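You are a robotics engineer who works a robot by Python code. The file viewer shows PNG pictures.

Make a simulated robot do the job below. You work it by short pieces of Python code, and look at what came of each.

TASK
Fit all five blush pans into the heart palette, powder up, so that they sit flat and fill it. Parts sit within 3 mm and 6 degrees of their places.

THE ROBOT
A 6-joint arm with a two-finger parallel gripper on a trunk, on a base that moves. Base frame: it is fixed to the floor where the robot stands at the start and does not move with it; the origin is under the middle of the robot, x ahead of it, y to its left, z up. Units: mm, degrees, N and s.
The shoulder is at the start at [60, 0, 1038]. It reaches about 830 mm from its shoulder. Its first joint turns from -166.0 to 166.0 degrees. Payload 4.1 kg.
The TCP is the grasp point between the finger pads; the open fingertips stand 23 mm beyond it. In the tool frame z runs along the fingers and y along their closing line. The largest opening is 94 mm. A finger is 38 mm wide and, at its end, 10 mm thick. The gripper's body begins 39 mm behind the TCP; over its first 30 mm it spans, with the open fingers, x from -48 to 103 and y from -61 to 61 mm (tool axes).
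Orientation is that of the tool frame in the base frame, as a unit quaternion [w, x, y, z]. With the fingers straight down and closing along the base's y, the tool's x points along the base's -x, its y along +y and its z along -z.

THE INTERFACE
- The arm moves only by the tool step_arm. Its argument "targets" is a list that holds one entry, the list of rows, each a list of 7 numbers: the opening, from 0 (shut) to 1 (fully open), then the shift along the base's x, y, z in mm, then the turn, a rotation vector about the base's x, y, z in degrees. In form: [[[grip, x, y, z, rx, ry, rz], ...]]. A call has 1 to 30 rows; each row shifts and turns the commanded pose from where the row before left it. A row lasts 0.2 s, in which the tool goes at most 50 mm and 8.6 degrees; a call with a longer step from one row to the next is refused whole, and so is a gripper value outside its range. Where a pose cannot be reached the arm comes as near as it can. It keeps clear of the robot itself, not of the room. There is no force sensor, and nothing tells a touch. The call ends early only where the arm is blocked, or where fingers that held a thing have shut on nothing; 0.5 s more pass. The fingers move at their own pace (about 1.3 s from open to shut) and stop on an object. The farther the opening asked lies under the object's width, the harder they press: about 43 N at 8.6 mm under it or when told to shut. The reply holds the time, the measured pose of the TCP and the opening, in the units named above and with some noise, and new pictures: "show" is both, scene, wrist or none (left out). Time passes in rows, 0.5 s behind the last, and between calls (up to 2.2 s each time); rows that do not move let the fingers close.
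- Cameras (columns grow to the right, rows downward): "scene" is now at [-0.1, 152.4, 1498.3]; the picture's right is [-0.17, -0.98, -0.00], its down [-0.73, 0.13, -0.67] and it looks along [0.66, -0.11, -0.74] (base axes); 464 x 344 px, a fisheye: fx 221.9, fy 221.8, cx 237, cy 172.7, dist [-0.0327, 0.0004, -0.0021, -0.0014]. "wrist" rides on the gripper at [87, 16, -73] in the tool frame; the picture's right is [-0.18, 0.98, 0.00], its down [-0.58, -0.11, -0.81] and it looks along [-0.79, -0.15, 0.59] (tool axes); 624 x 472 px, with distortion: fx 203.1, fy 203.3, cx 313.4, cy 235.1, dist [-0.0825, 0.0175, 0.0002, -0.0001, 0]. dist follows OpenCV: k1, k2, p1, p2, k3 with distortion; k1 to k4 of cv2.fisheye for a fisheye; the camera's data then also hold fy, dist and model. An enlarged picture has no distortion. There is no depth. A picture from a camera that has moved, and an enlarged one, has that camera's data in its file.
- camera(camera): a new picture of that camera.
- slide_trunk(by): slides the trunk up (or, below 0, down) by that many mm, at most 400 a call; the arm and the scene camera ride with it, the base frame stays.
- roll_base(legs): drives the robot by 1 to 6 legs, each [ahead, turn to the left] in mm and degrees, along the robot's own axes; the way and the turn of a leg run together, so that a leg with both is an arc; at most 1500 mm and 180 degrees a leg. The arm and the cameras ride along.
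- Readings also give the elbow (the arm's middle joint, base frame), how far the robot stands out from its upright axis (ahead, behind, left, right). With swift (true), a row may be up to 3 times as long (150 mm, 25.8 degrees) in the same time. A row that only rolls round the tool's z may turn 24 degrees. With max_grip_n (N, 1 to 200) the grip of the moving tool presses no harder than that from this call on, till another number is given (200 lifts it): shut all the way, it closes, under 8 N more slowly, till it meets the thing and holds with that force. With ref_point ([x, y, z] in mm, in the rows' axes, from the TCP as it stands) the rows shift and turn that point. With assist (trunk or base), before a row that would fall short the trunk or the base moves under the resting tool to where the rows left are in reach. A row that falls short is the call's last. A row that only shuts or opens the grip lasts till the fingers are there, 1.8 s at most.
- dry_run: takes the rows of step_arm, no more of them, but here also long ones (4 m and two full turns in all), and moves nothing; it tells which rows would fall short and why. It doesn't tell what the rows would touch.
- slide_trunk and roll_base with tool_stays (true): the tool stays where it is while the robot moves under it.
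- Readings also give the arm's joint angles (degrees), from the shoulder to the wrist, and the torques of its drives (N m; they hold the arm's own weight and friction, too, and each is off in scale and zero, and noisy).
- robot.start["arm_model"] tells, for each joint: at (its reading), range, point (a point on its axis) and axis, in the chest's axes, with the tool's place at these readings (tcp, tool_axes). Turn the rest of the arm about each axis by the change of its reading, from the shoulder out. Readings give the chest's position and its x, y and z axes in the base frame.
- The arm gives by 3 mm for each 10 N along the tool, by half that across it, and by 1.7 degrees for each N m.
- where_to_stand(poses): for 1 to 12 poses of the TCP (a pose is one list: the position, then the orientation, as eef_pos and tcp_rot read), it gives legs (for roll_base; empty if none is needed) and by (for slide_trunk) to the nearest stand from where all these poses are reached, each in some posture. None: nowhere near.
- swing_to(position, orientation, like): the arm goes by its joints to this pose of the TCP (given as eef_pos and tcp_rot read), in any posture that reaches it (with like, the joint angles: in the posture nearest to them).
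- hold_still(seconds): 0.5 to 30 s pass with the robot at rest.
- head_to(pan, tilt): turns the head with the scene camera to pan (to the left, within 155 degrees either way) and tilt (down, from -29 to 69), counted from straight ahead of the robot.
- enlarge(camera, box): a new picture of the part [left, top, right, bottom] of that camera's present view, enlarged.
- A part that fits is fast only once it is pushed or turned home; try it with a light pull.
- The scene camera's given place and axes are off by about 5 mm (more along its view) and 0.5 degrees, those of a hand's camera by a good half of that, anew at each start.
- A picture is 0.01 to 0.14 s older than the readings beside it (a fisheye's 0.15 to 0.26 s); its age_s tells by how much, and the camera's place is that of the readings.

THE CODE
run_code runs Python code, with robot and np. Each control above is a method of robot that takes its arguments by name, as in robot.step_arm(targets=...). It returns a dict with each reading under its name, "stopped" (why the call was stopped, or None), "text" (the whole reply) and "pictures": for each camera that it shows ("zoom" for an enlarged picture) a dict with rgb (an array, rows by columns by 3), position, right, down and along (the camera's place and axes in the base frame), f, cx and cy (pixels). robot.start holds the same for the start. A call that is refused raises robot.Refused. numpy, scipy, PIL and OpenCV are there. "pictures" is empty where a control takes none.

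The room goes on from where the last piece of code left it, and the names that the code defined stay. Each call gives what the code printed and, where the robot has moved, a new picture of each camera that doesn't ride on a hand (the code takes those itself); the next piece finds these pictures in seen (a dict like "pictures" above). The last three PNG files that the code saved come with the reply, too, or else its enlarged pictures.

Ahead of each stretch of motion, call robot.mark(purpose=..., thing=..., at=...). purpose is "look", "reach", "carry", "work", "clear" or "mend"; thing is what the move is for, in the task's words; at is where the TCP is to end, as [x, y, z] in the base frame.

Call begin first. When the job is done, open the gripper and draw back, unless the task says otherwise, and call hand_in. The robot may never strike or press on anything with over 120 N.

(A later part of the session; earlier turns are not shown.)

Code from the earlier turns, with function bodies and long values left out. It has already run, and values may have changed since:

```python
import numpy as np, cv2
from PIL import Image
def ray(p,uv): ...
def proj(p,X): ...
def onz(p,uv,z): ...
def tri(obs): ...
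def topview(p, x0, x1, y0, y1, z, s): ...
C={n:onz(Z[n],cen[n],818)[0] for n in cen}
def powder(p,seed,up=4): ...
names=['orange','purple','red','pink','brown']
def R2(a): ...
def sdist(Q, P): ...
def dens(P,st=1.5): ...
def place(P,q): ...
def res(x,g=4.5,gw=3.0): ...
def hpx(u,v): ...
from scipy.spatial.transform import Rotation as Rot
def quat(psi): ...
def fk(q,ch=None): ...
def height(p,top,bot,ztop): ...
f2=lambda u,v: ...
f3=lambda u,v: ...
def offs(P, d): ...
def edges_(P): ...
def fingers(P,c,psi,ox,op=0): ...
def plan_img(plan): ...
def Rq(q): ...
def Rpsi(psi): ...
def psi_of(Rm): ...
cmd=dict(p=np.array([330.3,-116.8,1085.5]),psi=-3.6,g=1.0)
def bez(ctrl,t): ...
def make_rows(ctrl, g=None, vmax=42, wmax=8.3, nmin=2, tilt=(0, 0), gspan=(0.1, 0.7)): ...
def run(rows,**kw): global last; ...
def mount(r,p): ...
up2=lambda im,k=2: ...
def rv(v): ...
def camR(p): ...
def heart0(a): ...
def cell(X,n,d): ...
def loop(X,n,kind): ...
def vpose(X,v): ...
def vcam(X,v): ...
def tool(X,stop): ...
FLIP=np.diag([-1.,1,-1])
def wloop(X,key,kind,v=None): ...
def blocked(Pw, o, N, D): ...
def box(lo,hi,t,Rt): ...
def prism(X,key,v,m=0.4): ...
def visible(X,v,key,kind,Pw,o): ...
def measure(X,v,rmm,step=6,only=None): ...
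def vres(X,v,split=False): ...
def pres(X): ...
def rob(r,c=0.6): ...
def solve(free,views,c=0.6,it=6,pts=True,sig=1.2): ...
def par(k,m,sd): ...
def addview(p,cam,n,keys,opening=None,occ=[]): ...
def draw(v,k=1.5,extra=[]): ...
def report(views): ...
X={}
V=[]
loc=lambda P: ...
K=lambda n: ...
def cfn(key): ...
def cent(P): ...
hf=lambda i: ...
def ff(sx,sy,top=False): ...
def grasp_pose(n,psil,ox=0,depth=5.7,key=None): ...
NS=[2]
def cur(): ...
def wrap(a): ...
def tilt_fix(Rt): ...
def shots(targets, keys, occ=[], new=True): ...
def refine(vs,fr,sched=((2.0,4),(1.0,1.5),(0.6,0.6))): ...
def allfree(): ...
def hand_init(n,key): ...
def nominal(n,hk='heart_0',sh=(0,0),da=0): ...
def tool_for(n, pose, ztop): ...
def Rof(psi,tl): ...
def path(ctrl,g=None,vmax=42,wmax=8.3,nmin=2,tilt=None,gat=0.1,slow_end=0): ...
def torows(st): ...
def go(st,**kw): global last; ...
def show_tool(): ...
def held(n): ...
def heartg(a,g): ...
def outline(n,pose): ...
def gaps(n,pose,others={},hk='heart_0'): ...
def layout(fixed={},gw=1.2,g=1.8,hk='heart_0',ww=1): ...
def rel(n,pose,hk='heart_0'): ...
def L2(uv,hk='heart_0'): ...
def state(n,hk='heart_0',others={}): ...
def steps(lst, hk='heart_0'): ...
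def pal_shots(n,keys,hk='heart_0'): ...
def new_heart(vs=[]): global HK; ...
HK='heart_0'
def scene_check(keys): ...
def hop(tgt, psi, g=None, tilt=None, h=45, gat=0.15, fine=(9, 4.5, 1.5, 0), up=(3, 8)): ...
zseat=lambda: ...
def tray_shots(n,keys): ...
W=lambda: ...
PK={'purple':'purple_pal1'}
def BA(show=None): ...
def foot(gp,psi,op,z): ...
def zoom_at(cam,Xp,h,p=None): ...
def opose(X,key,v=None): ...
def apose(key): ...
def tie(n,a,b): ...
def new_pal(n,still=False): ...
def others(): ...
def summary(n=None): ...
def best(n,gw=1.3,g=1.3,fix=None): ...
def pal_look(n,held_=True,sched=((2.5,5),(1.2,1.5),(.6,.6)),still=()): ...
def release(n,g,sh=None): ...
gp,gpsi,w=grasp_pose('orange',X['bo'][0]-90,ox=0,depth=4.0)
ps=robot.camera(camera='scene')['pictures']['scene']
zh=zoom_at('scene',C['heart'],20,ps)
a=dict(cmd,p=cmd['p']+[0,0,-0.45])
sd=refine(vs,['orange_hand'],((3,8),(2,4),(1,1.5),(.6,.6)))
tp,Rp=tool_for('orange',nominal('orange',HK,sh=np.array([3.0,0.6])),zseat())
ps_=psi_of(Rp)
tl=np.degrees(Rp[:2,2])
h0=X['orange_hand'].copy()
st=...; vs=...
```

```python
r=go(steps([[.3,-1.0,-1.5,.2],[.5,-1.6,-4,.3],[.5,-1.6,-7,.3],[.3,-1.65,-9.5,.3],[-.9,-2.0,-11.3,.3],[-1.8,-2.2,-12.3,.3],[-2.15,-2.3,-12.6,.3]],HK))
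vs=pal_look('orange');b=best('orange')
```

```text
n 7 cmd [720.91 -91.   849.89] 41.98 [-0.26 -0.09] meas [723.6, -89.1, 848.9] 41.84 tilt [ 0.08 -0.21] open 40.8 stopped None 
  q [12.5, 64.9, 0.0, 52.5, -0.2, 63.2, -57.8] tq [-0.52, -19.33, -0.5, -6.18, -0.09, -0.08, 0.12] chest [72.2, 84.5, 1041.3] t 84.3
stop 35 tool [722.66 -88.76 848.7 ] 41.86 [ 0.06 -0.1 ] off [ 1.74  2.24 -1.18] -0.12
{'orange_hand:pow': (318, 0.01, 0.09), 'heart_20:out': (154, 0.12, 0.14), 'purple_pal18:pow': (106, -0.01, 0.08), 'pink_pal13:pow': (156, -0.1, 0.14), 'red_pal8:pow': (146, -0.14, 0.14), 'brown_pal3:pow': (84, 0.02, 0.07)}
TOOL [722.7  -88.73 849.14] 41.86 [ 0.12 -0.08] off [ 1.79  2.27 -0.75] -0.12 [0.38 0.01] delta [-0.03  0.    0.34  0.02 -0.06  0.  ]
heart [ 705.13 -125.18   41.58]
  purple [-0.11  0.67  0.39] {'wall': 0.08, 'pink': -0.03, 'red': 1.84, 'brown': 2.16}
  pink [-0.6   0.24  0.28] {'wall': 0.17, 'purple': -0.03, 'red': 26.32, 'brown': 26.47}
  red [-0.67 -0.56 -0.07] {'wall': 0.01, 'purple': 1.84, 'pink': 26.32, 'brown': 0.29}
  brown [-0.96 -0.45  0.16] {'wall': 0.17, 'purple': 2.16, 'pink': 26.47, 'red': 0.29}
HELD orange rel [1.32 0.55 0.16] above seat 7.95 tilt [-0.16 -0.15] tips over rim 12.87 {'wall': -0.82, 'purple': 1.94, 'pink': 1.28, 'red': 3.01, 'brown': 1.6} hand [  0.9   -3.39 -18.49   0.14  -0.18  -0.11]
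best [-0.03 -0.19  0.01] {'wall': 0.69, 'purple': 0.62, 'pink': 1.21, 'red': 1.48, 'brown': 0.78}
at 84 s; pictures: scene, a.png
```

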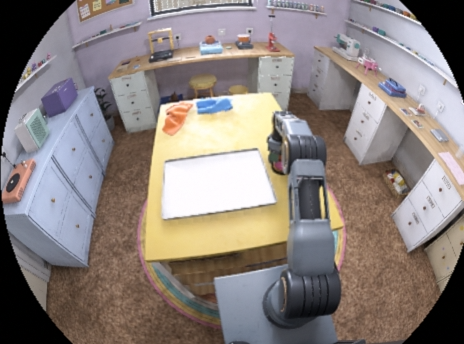

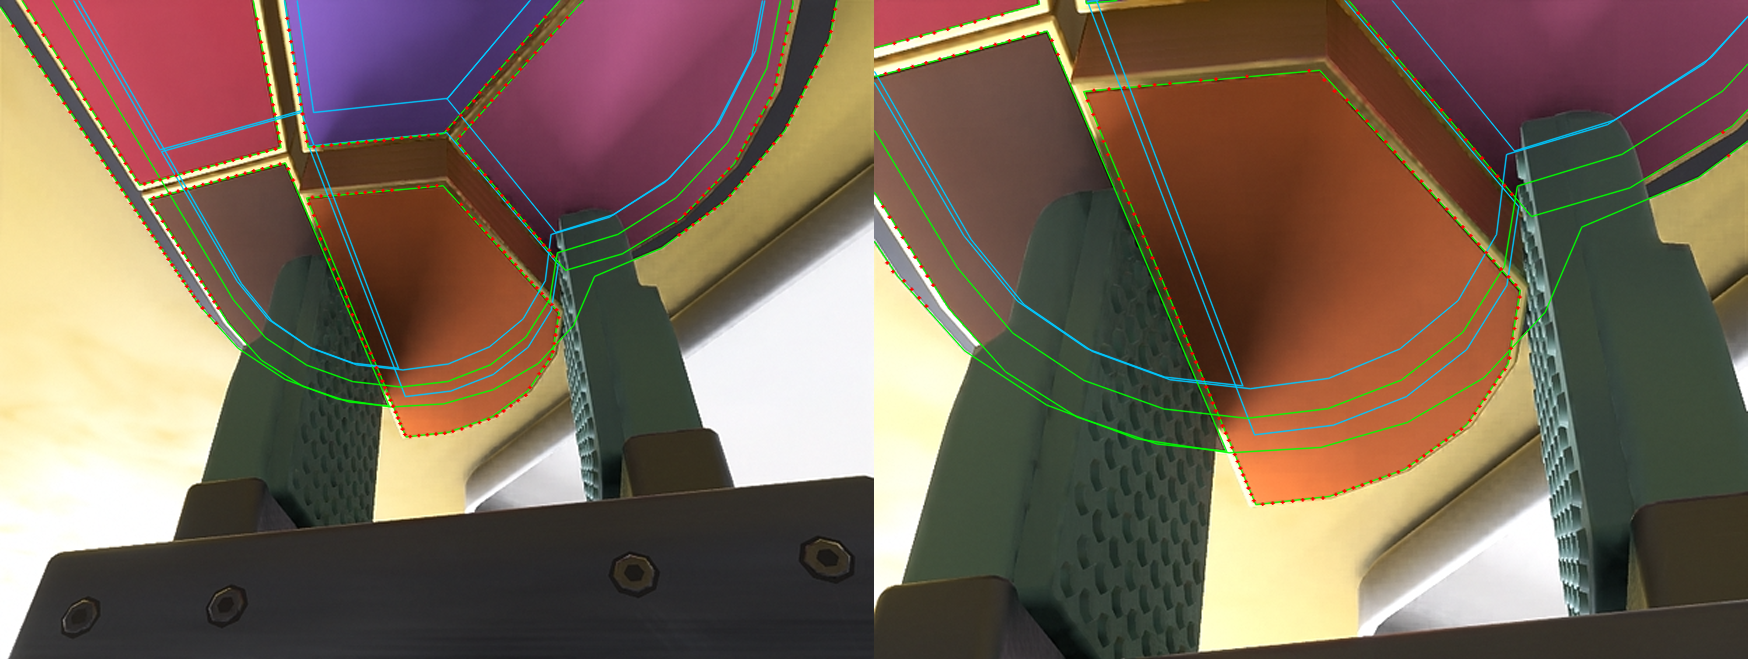

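```python
r=go(steps([[-.8,-.5,-.5],[-1.4,-.85,-1.1],[-1.5,-.9,-1.5]],HK))
vs=pal_look('orange');b=best('orange')
```

```text
n 3 cmd [720.39 -92.67 848.39] 41.98 [-0.26 -0.09] meas [721.3, -90.0, 846.8] 41.84 tilt [ 0.08 -0.21] open 40.8 stopped None 
  q [12.6, 65.0, 0.0, 52.6, -0.2, 62.9, -57.9] tq [-0.39, -20.22, -0.52, -6.18, -0.11, -0.09, 0.09] chest [72.3, 84.5, 1041.3] t 85.4
stop 36 tool [721.81 -90.43 846.18] 41.95 [ 0.09 -0.17] off [ 1.43  2.24 -2.2 ] -0.03
{'orange_hand:pow': (318, 0.01, 0.12), 'heart_21:out': (151, 0.09, 0.14), 'purple_pal19:pow': (106, -0.01, 0.11), 'pink_pal14:pow': (154, -0.1, 0.15), 'red_pal9:pow': (149, -0.11, 0.12), 'brown_pal4:pow': (76, 0.01, 0.09)}
TOOL [721.85 -90.3  846.83] 41.95 [ 0.12 -0.08] off [ 1.47  2.37 -1.55] -0.03 [0.37 0.01] delta [ 0.01  0.02  0.55  0.08 -0.03  0.  ]
heart [ 704.99 -125.71   41.66]
  purple [-0.11  0.68  0.4 ] {'wall': 0.07, 'pink': -0.03, 'red': 1.83, 'brown': 2.16}
  pink [-0.63  0.27  0.29] {'wall': 0.13, 'purple': -0.03, 'red': 26.33, 'brown': 26.49}
  red [-0.65 -0.55 -0.06] {'wall': 0.03, 'purple': 1.83, 'pink': 26.33, 'brown': 0.28}
  brown [-0.94 -0.43  0.16] {'wall': 0.18, 'purple': 2.16, 'pink': 26.49, 'red': 0.28}
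HELD orange rel [0.11 0.2  0.18] above seat 5.65 tilt [-0.16 -0.15] tips over rim 10.57 {'wall': 0.37, 'purple': 0.78, 'pink': 1.05, 'red': 1.79, 'brown': 1.23} hand [  0.9   -3.38 -18.49   0.15  -0.19  -0.11]
best [-0.03 -0.18  0.02] {'wall': 0.69, 'purple': 0.61, 'pink': 1.24, 'red': 1.47, 'brown': 0.78}
at 85 s; pictures: scene, a.png
```

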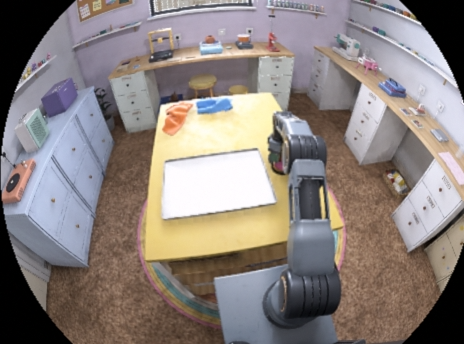

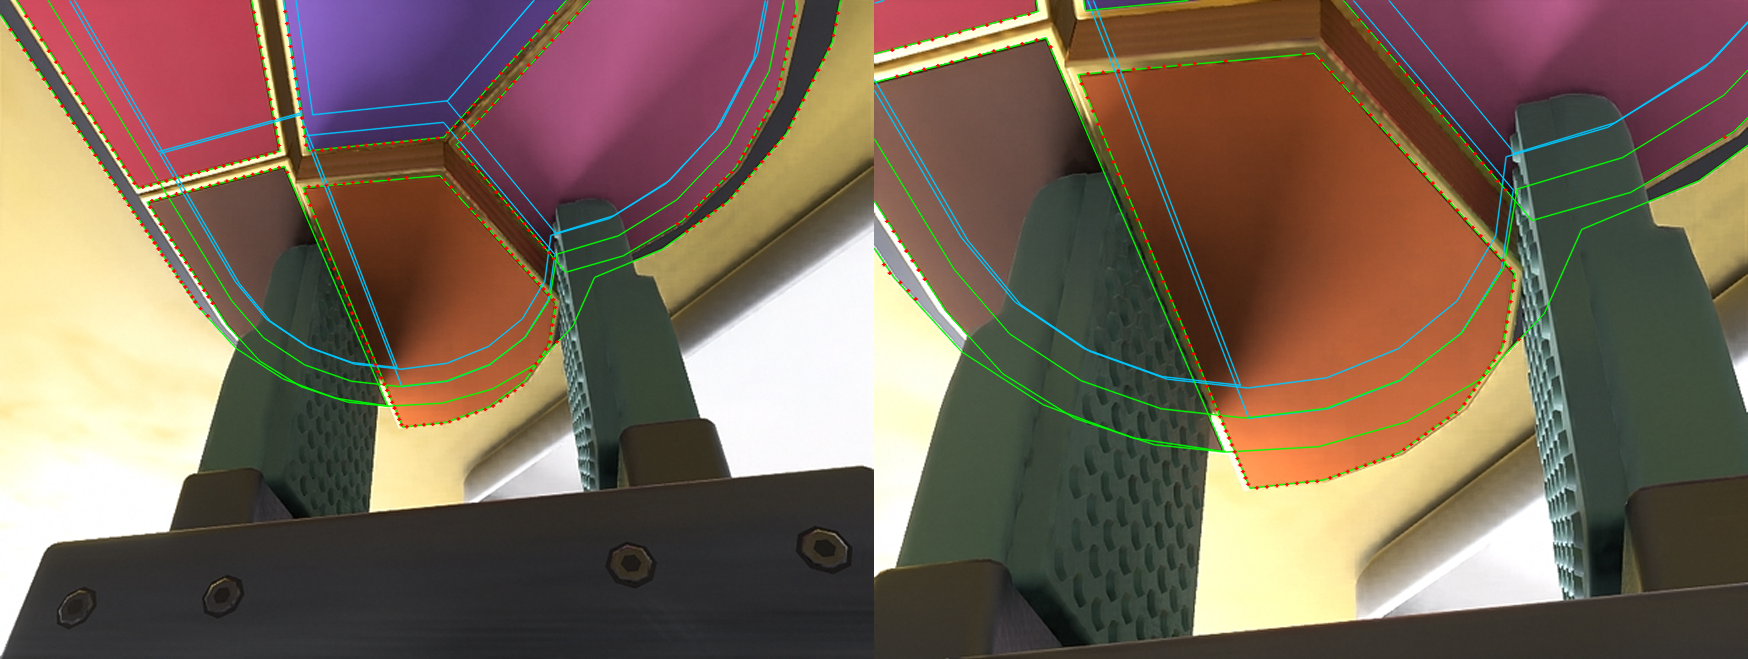

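```python
r=go(steps([[-.25,-.35,-.4],[-.35,-.55,-.9]],HK))
vs=pal_look('orange')
```

```text
n 2 cmd [720.49 -93.31 847.49] 41.98 [-0.26 -0.09] meas [721.3, -91.9, 847.0] 41.94 tilt [0.11 0.04] open 40.8 stopped None 
  q [12.7, 65.2, 0.0, 52.4, -0.2, 63.0, -58.1] tq [-0.28, -19.53, -0.53, -6.4, -0.1, -0.06, 0.08] chest [72.3, 84.5, 1041.3] t 86.1
stop 37 tool [721.02 -92.56 847.54] 41.93 [ 0.08 -0.09] off [0.53 0.76 0.05] -0.06
{'orange_hand:pow': (320, -0.01, 0.1), 'heart_22:out': (153, 0.07, 0.13), 'purple_pal20:pow': (109, -0.01, 0.11), 'pink_pal15:pow': (153, -0.12, 0.19), 'red_pal10:pow': (149, -0.13, 0.14), 'brown_pal5:pow': (70, 0.0, 0.07)}
TOOL [721.07 -92.5  846.71] 41.93 [ 0.09 -0.07] off [ 0.58  0.81 -0.78] -0.05 [0.35 0.02] delta [ 0.04  0.04 -0.85  0.02 -0.01  0.  ]
heart [ 704.08 -126.65   41.61]
  purple [-0.16  0.64  0.34] {'wall': 0.08, 'pink': 0.04, 'red': 1.81, 'brown': 2.1}
  pink [-0.63  0.26  0.28] {'wall': 0.13, 'purple': 0.04, 'red': 26.32, 'brown': 26.48}
  red [-0.63 -0.56 -0.04] {'wall': 0.06, 'purple': 1.81, 'pink': 26.32, 'brown': 0.28}
  brown [-0.92 -0.42  0.2 ] {'wall': 0.18, 'purple': 2.1, 'pink': 26.48, 'red': 0.28}
HELD orange rel [-0.65 -0.78  0.22] above seat 5.54 tilt [-0.13 -0.15] tips over rim 10.44 {'wall': 1.13, 'purple': 0.17, 'pink': 1.54, 'red': 0.64, 'brown': 0.24} hand [  0.89  -3.38 -18.47   0.14  -0.18  -0.1 ]
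at 86 s; pictures: scene, a.png
```

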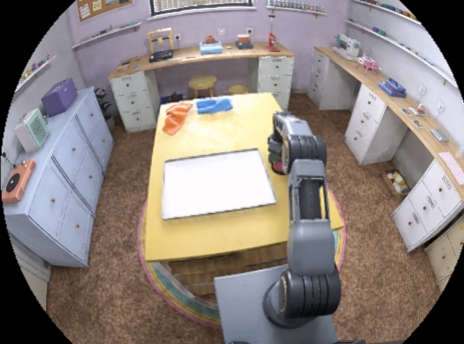

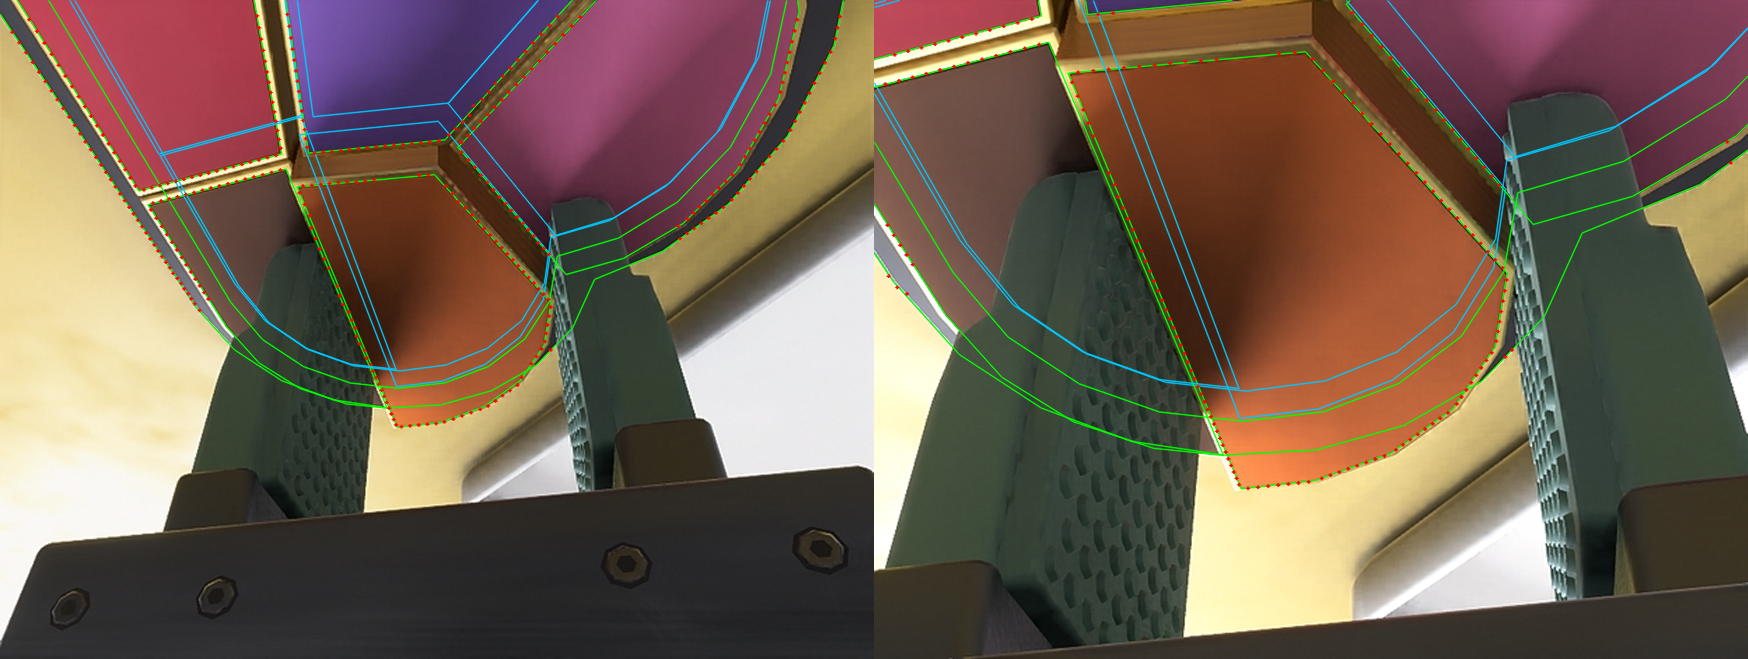

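```python
vs=release('orange',0.52)
Image.fromarray(up2(vs[0]['p']['rgb'],2)).save('b.png')
```

```text
n 1 cmd [720.49 -93.31 847.49] 41.98 [-0.26 -0.09] meas [721.6, -92.0, 846.5] 41.84 tilt [ 0.15 -0.07] open 48.7 stopped None 
  q [12.7, 65.2, 0.0, 52.4, -0.2, 62.9, -58.1] tq [-0.53, -19.13, -0.5, -6.45, -0.09, 0.04, 0.1] chest [72.3, 84.5, 1041.3] t 87.4
stop 38 tool [722.52 -92.28 846.17] 41.86 [ 0.12 -0.11] off [ 2.03  1.04 -1.32] -0.12
{'heart_23:out': (185, 0.13, 0.16), 'purple_pal21:pow': (115, -0.02, 0.2), 'pink_pal16:pow': (161, -0.05, 0.16), 'red_pal11:pow': (152, -0.1, 0.13), 'brown_pal6:pow': (192, 0.01, 0.08), 'orange_pal1:pow': (327, -0.17, 0.21)}
TOOL [722.64 -92.24 846.3 ] 41.86 [ 0.25 -0.07] off [ 2.15  1.07 -1.19] -0.12 [0.51 0.02] delta [-0.05 -0.02 -0.08  0.04 -0.14 -0.  ]
heart [ 705.44 -126.25   41.54]
  purple [-0.35  0.61  0.1 ] {'wall': 0.04, 'pink': 0.09, 'red': 1.8, 'brown': 1.94, 'orange': 0.03}
  pink [-0.65  0.27  0.3 ] {'wall': 0.12, 'purple': 0.09, 'red': 26.32, 'brown': 26.44, 'orange': 1.08}
  red [-0.67 -0.56 -0.04] {'wall': 0.01, 'purple': 1.8, 'pink': 26.32, 'brown': 0.32, 'orange': 0.52}
  brown [-0.97 -0.44  0.05] {'wall': 0.23, 'purple': 1.94, 'pink': 26.44, 'red': 0.32, 'orange': 0.43}
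  orange [-1.01 -0.42  0.4 ] {'wall': 1.19, 'purple': 0.03, 'pink': 1.08, 'red': 0.52, 'brown': 0.43}
at 87 s; pictures: scene, a.png, b.png
```

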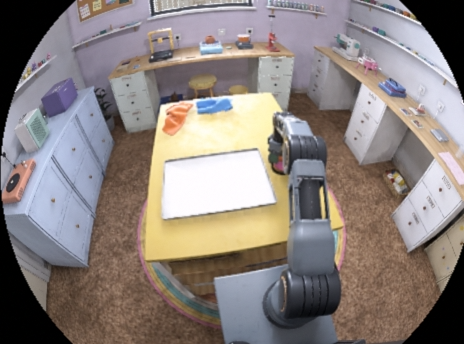

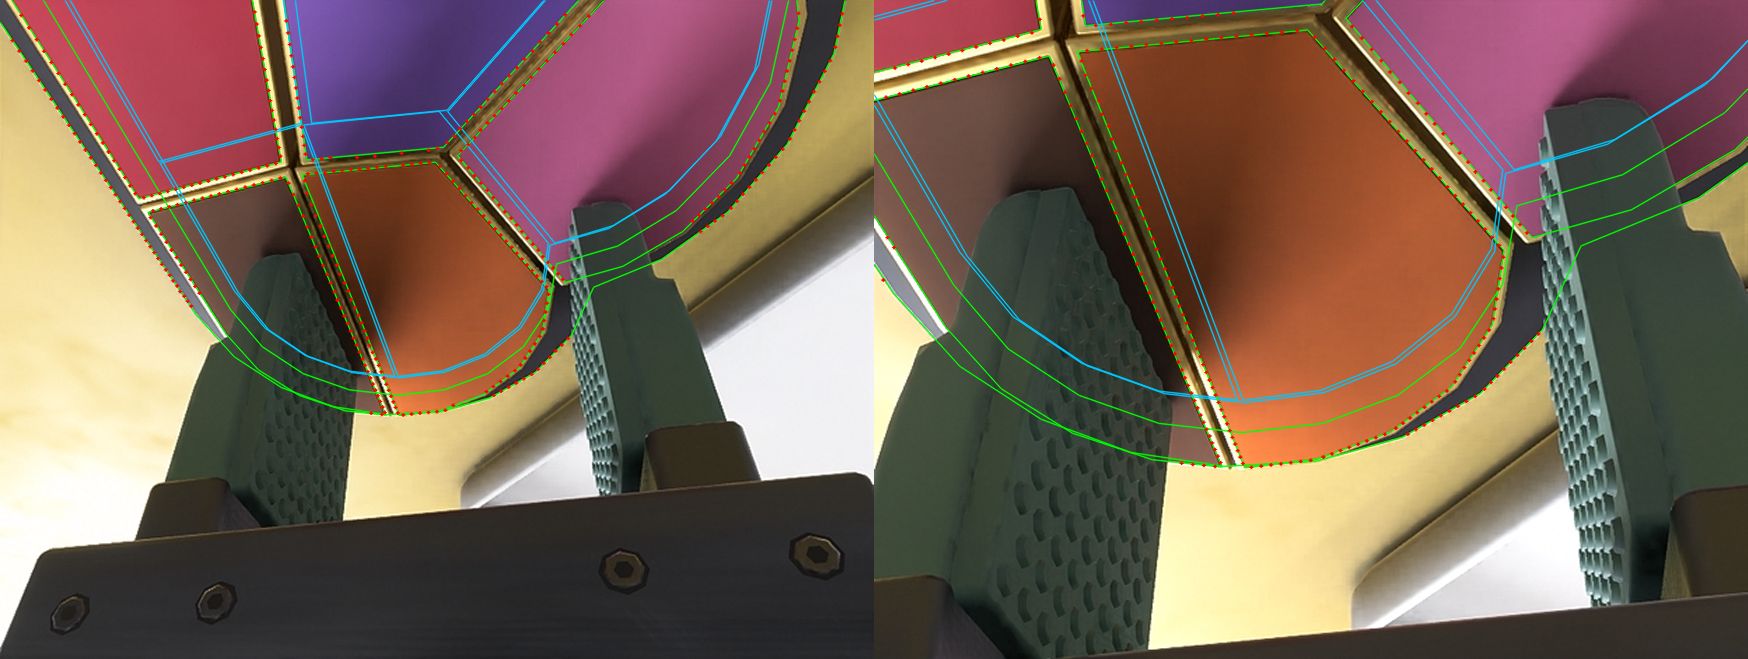

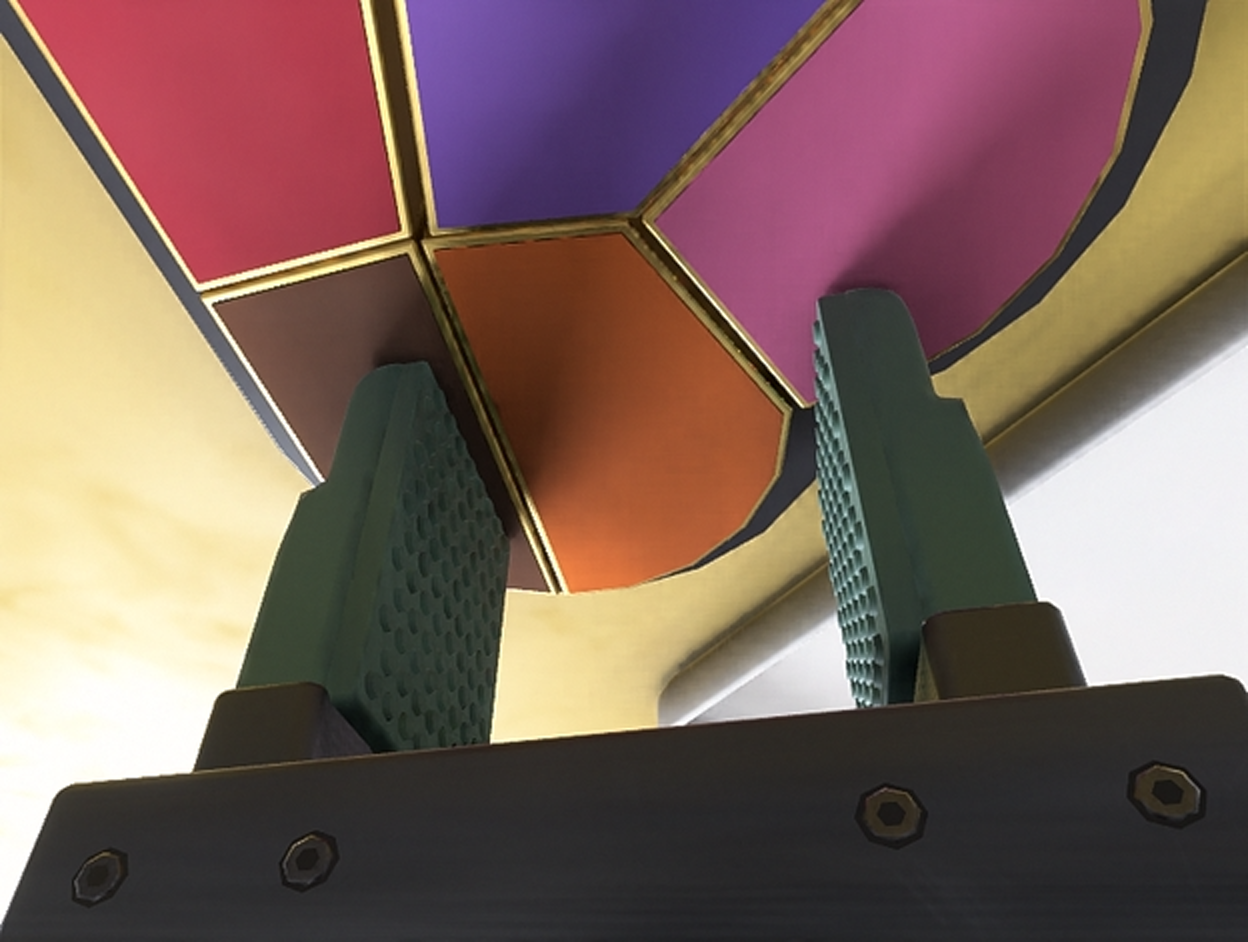

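```python
end=np.array([540,-230,980.]);p0=cmd['p'];a=cmd['psi']
st=path([[*(p0+[0,0,70]),a],[*(p0+[-10,-5,125]),a],[*end,a]],g=1.0,gat=0.2,vmax=38)
print(robot.dry_run(targets=[torows(st)])['text'],[s_['p'] for s_ in st[:3]])
robot.mark(purpose='clear',thing='heart palette',at=[float(v) for v in end])
r=go(st)
new_heart();keys=[HK]+[new_pal(m) for m in list(PK)]
cH=np.r_[X[HK][:2]+[0,8],818]
vs=shots([(cH,42)],keys)
ps=robot.camera(camera='scene')['pictures']['scene'];sv=addview(zoom_at('scene',cH,20,ps),'scene',NS[0],keys)
refine(vs+[sv],[W(),'s%d'%NS[0]],((2.5,4),(1.5,1.5),(1,.8)))
refine(vs+[sv],[W(),'s%d'%NS[0]]+keys,((1,.8),(.8,.6)));report(vs+[sv]);summary();print(X['heart_0'],X[HK])
Image.fromarray(np.hstack([up2(vs[0]['p']['rgb'],1.7)[:790],up2(sv['p']['rgb'][80:390,80:390],2.6)[:790]])).save('a.png')
Image.fromarray(up2(robot.enlarge(camera='scene',box=[140,85,330,260])['pictures']['zoom']['rgb'])).save('b.png')
```

```text
every row is in reach [array([720.44, -93.34, 855.47]), array([719.42, -93.99, 876.72]), array([712.12, -99.1 , 909.97])]
n 11 cmd [ 540. -230.  980.] 41.98 [-0.26 -0.09] meas [542.3, -228.7, 978.3] 41.94 tilt [-0.25  0.02] open 93.8 stopped None 
  q [33.3, 33.9, 0.0, 85.0, -0.6, 61.9, -78.5] tq [-0.61, -15.22, -0.54, -6.44, -0.16, 0.04, 0.15] chest [72.2, 84.5, 1041.3] t 90.2
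stop 39 tool [ 541.44 -228.64  976.81] 41.92 [-0.23  0.01] off [ 1.44  1.36 -3.19] -0.07
w39 [('heart_24', 'in', 6, 0.59, 0.67), ('heart_24', 'out', 48, -0.22, 0.23), ('purple_p', 'pow', 75, -0.07, 0.08), ('pink_pal', 'pow', 66, -0.11, 0.19), ('red_pal1', 'pow', 57, -0.12, 0.14), ('brown_pa', 'pow', 36, -0.18, 0.18), ('orange_p', 'pow', 38, 0.0, 0.09)]
s39 [('heart_24', 'in', 22, -0.29, 0.39), ('heart_24', 'out', 13, -0.72, 0.72), ('purple_p', 'pow', 28, 0.15, 0.3), ('pink_pal', 'pow', 39, 0.25, 0.32), ('red_pal1', 'pow', 33, 0.28, 0.3), ('brown_pa', 'pow', 43, 0.3, 0.35), ('orange_p', 'pow', 35, 1.78, 1.78)]
  purple [-0.38  0.46  0.24] {'wall': 0.03, 'pink': 0.23, 'red': 1.87, 'brown': 2.13, 'orange': 0.15}
  pink [-0.57  0.11  0.36] {'wall': 0.29, 'purple': 0.23, 'red': 26.39, 'brown': 26.56, 'orange': 1.17}
  red [-0.55 -0.8   0.06] {'wall': -0.13, 'purple': 1.87, 'pink': 26.39, 'brown': 0.44, 'orange': 0.52}
  brown [-0.7  -0.63  0.24] {'wall': -0.05, 'purple': 2.13, 'pink': 26.56, 'red': 0.44, 'orange': 0.53}
  orange [-0.92 -0.65  0.34] {'wall': 1.4, 'purple': 0.15, 'pink': 1.17, 'red': 0.52, 'brown': 0.53}
[ 705.16 -126.33   41.22] [ 705.29 -124.78   41.46]
at 90 s; pictures: scene, a.png, b.png
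```

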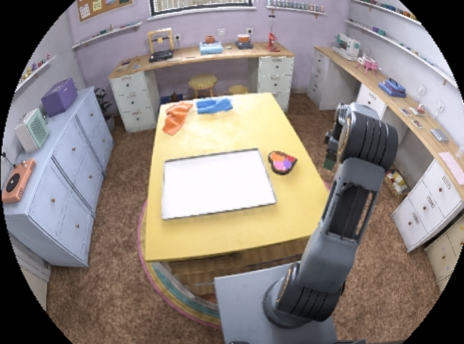

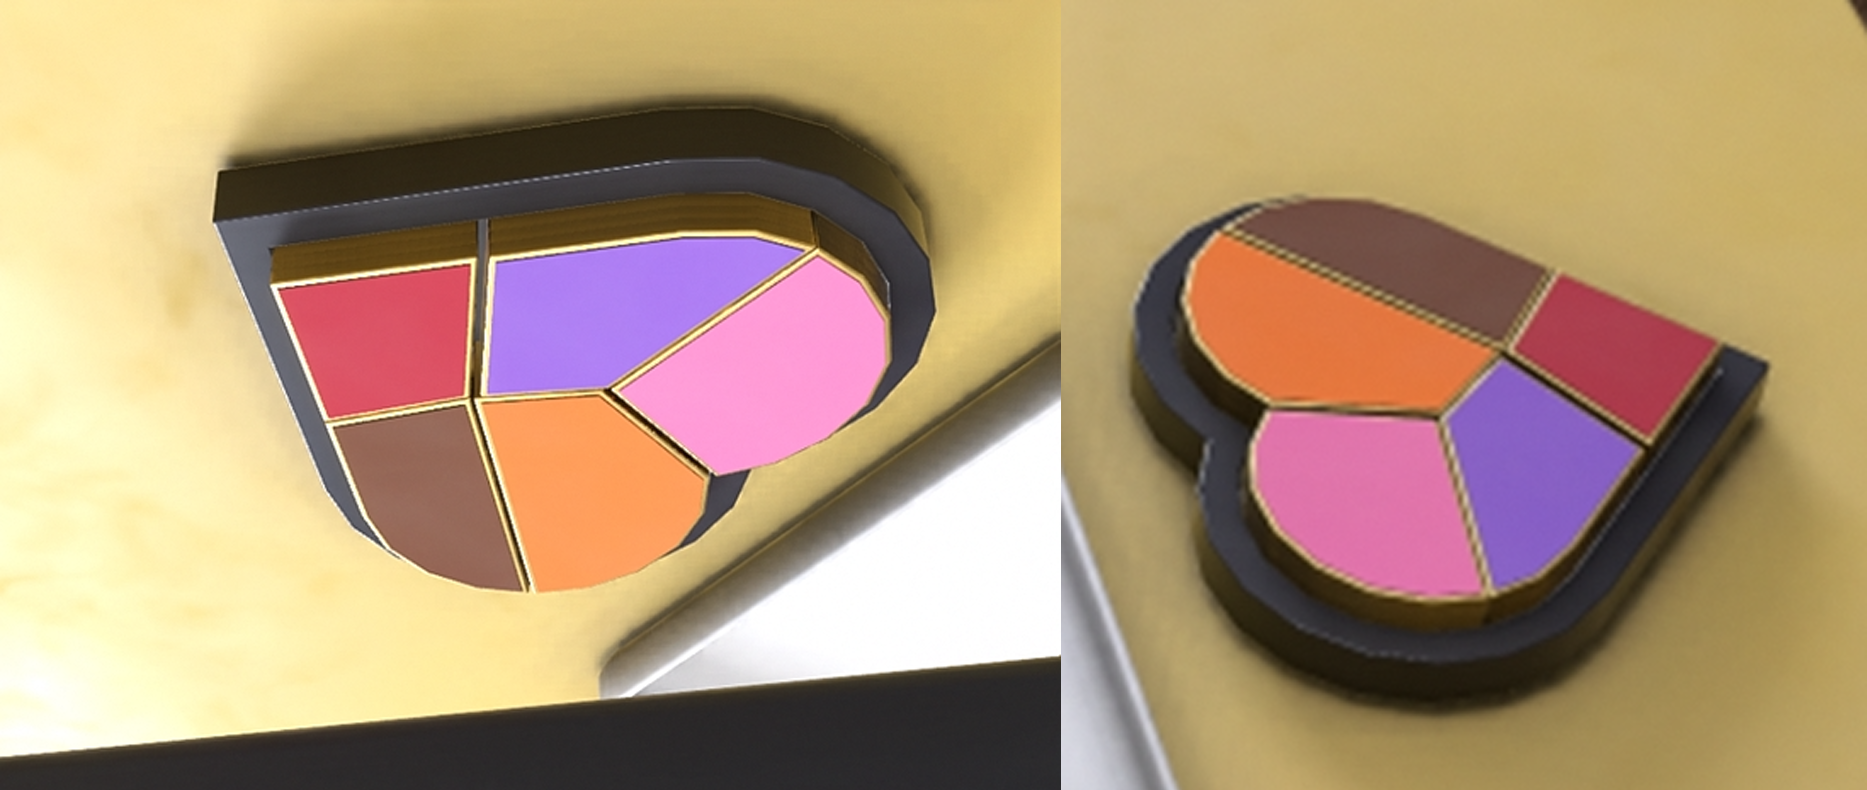

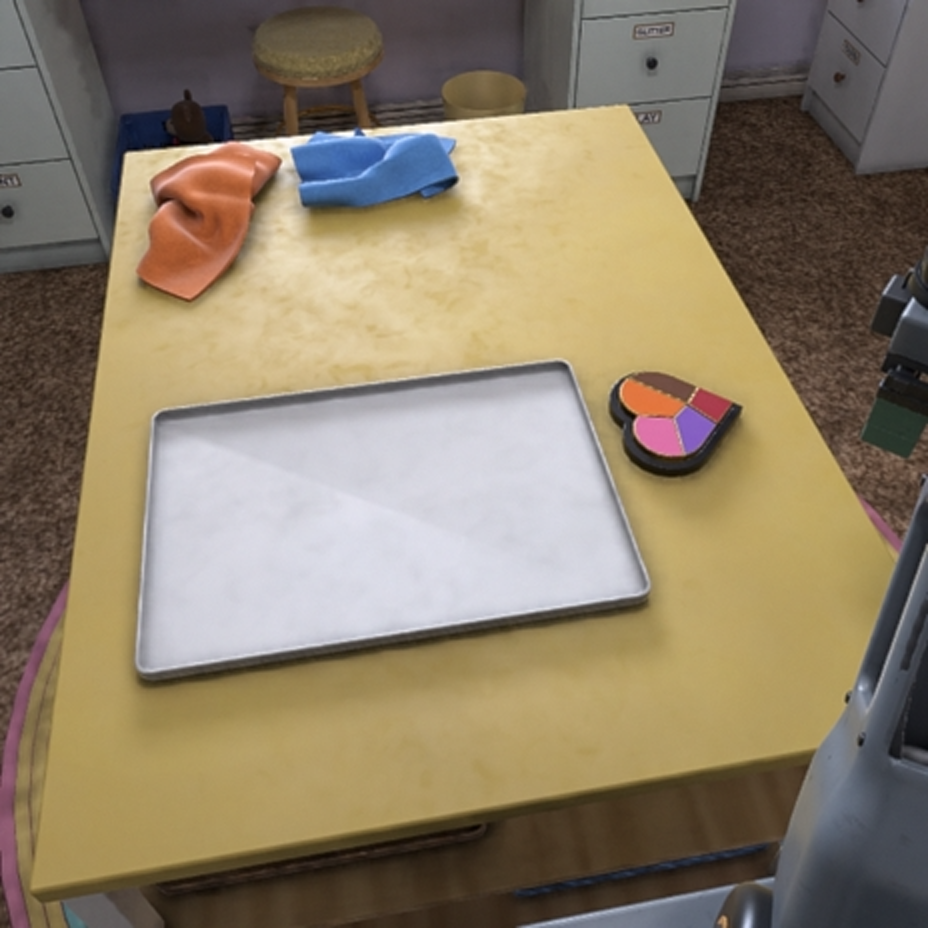

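```python
v38=[v for v in V if v['stop']=='w38']
for n in names:
    for st_,vv in (('w38',v38),('w39',vs)):
        k=[a for a in vv[0]['keys'] if a.startswith(n)][0];n0=NS[0];NS[0]=int(st_[1:])
        t,Rt=cur();Rt=Rt@FLIP;to,Ro=opose(X,k);Rr=Rt.T@Ro;yaw=np.degrees(np.arctan2(Rr[1,0],Rr[0,0]));e=Rot.from_matrix(Rr@rv([0,0,-yaw])).as_rotvec(degrees=True)
        kk=n+'_chk_hand';par(kk,[*(Rt.T@(to-t)),e[0],e[1],yaw],5)
        tmp=[dict(v,keys=[kk],obs=[(kk,*o[1:]) for o in v['obs'] if o[0]==k]) for v in vv]
        sd=solve([kk],tmp,pts=False);to,Ro=opose(X,kk,tmp[0]);NS[0]=n0
        print(n,st_,'height over seat',round(to[2]-zseat(),2),'+-',sd[kk][2].round(2),'tilt',np.degrees(Ro[:2,2]),'+-',sd[kk][3:5])
Image.fromarray(draw(sv,4)[450:1400,450:1500]).save('a.png')
```

```text
orange w38 height over seat -0.25 +- 0.11 tilt [-0.04 -0.19] +- [0.14 0.11]
orange w39 height over seat 0.56 +- 1.49 tilt [-0.12  0.16] +- [1.03 1.52]
purple w38 height over seat -0.14 +- 0.22 tilt [-0.28 -0.32] +- [0.72 0.59]
purple w39 height over seat -0.64 +- 1.09 tilt [-0.2   0.12] +- [0.5  0.43]
red w38 height over seat -0.02 +- 0.16 tilt [ 0.06 -0.15] +- [0.23 0.24]
red w39 height over seat -1.36 +- 1.17 tilt [-0.3  -0.04] +- [0.66 0.38]
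pink w38 height over seat -0.04 +- 0.1 tilt [-0.12  0.01] +- [0.26 0.29]
pink w39 height over seat -1.08 +- 1.16 tilt [-0.29 -0.12] +- [0.35 0.43]
brown w38 height over seat -0.1 +- 0.28 tilt [-0.33  0.2 ] +- [0.35 0.24]
brown w39 height over seat -0.85 +- 1.85 tilt [-0.28 -0.03] +- [1.26 2.11]
at 90 s; pictures: a.png
```

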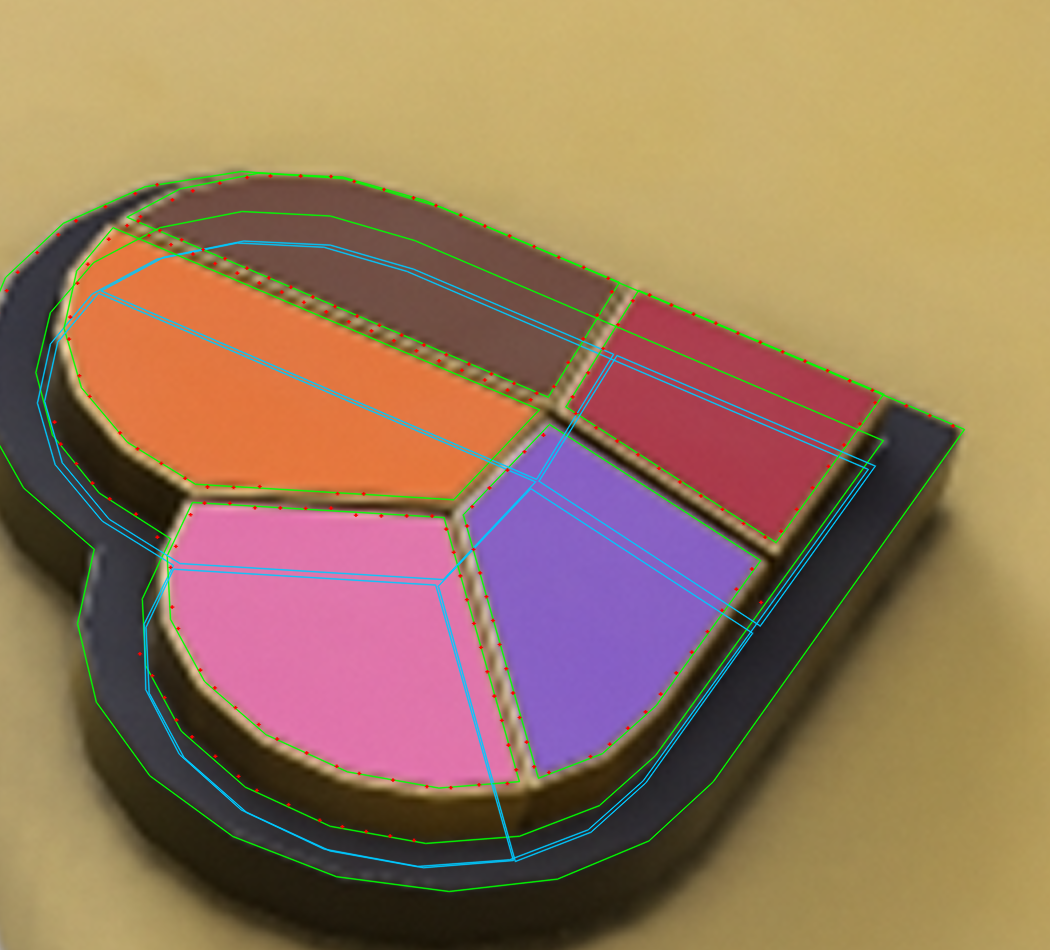

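Request:
hand_in()

```text
Handed in.
```

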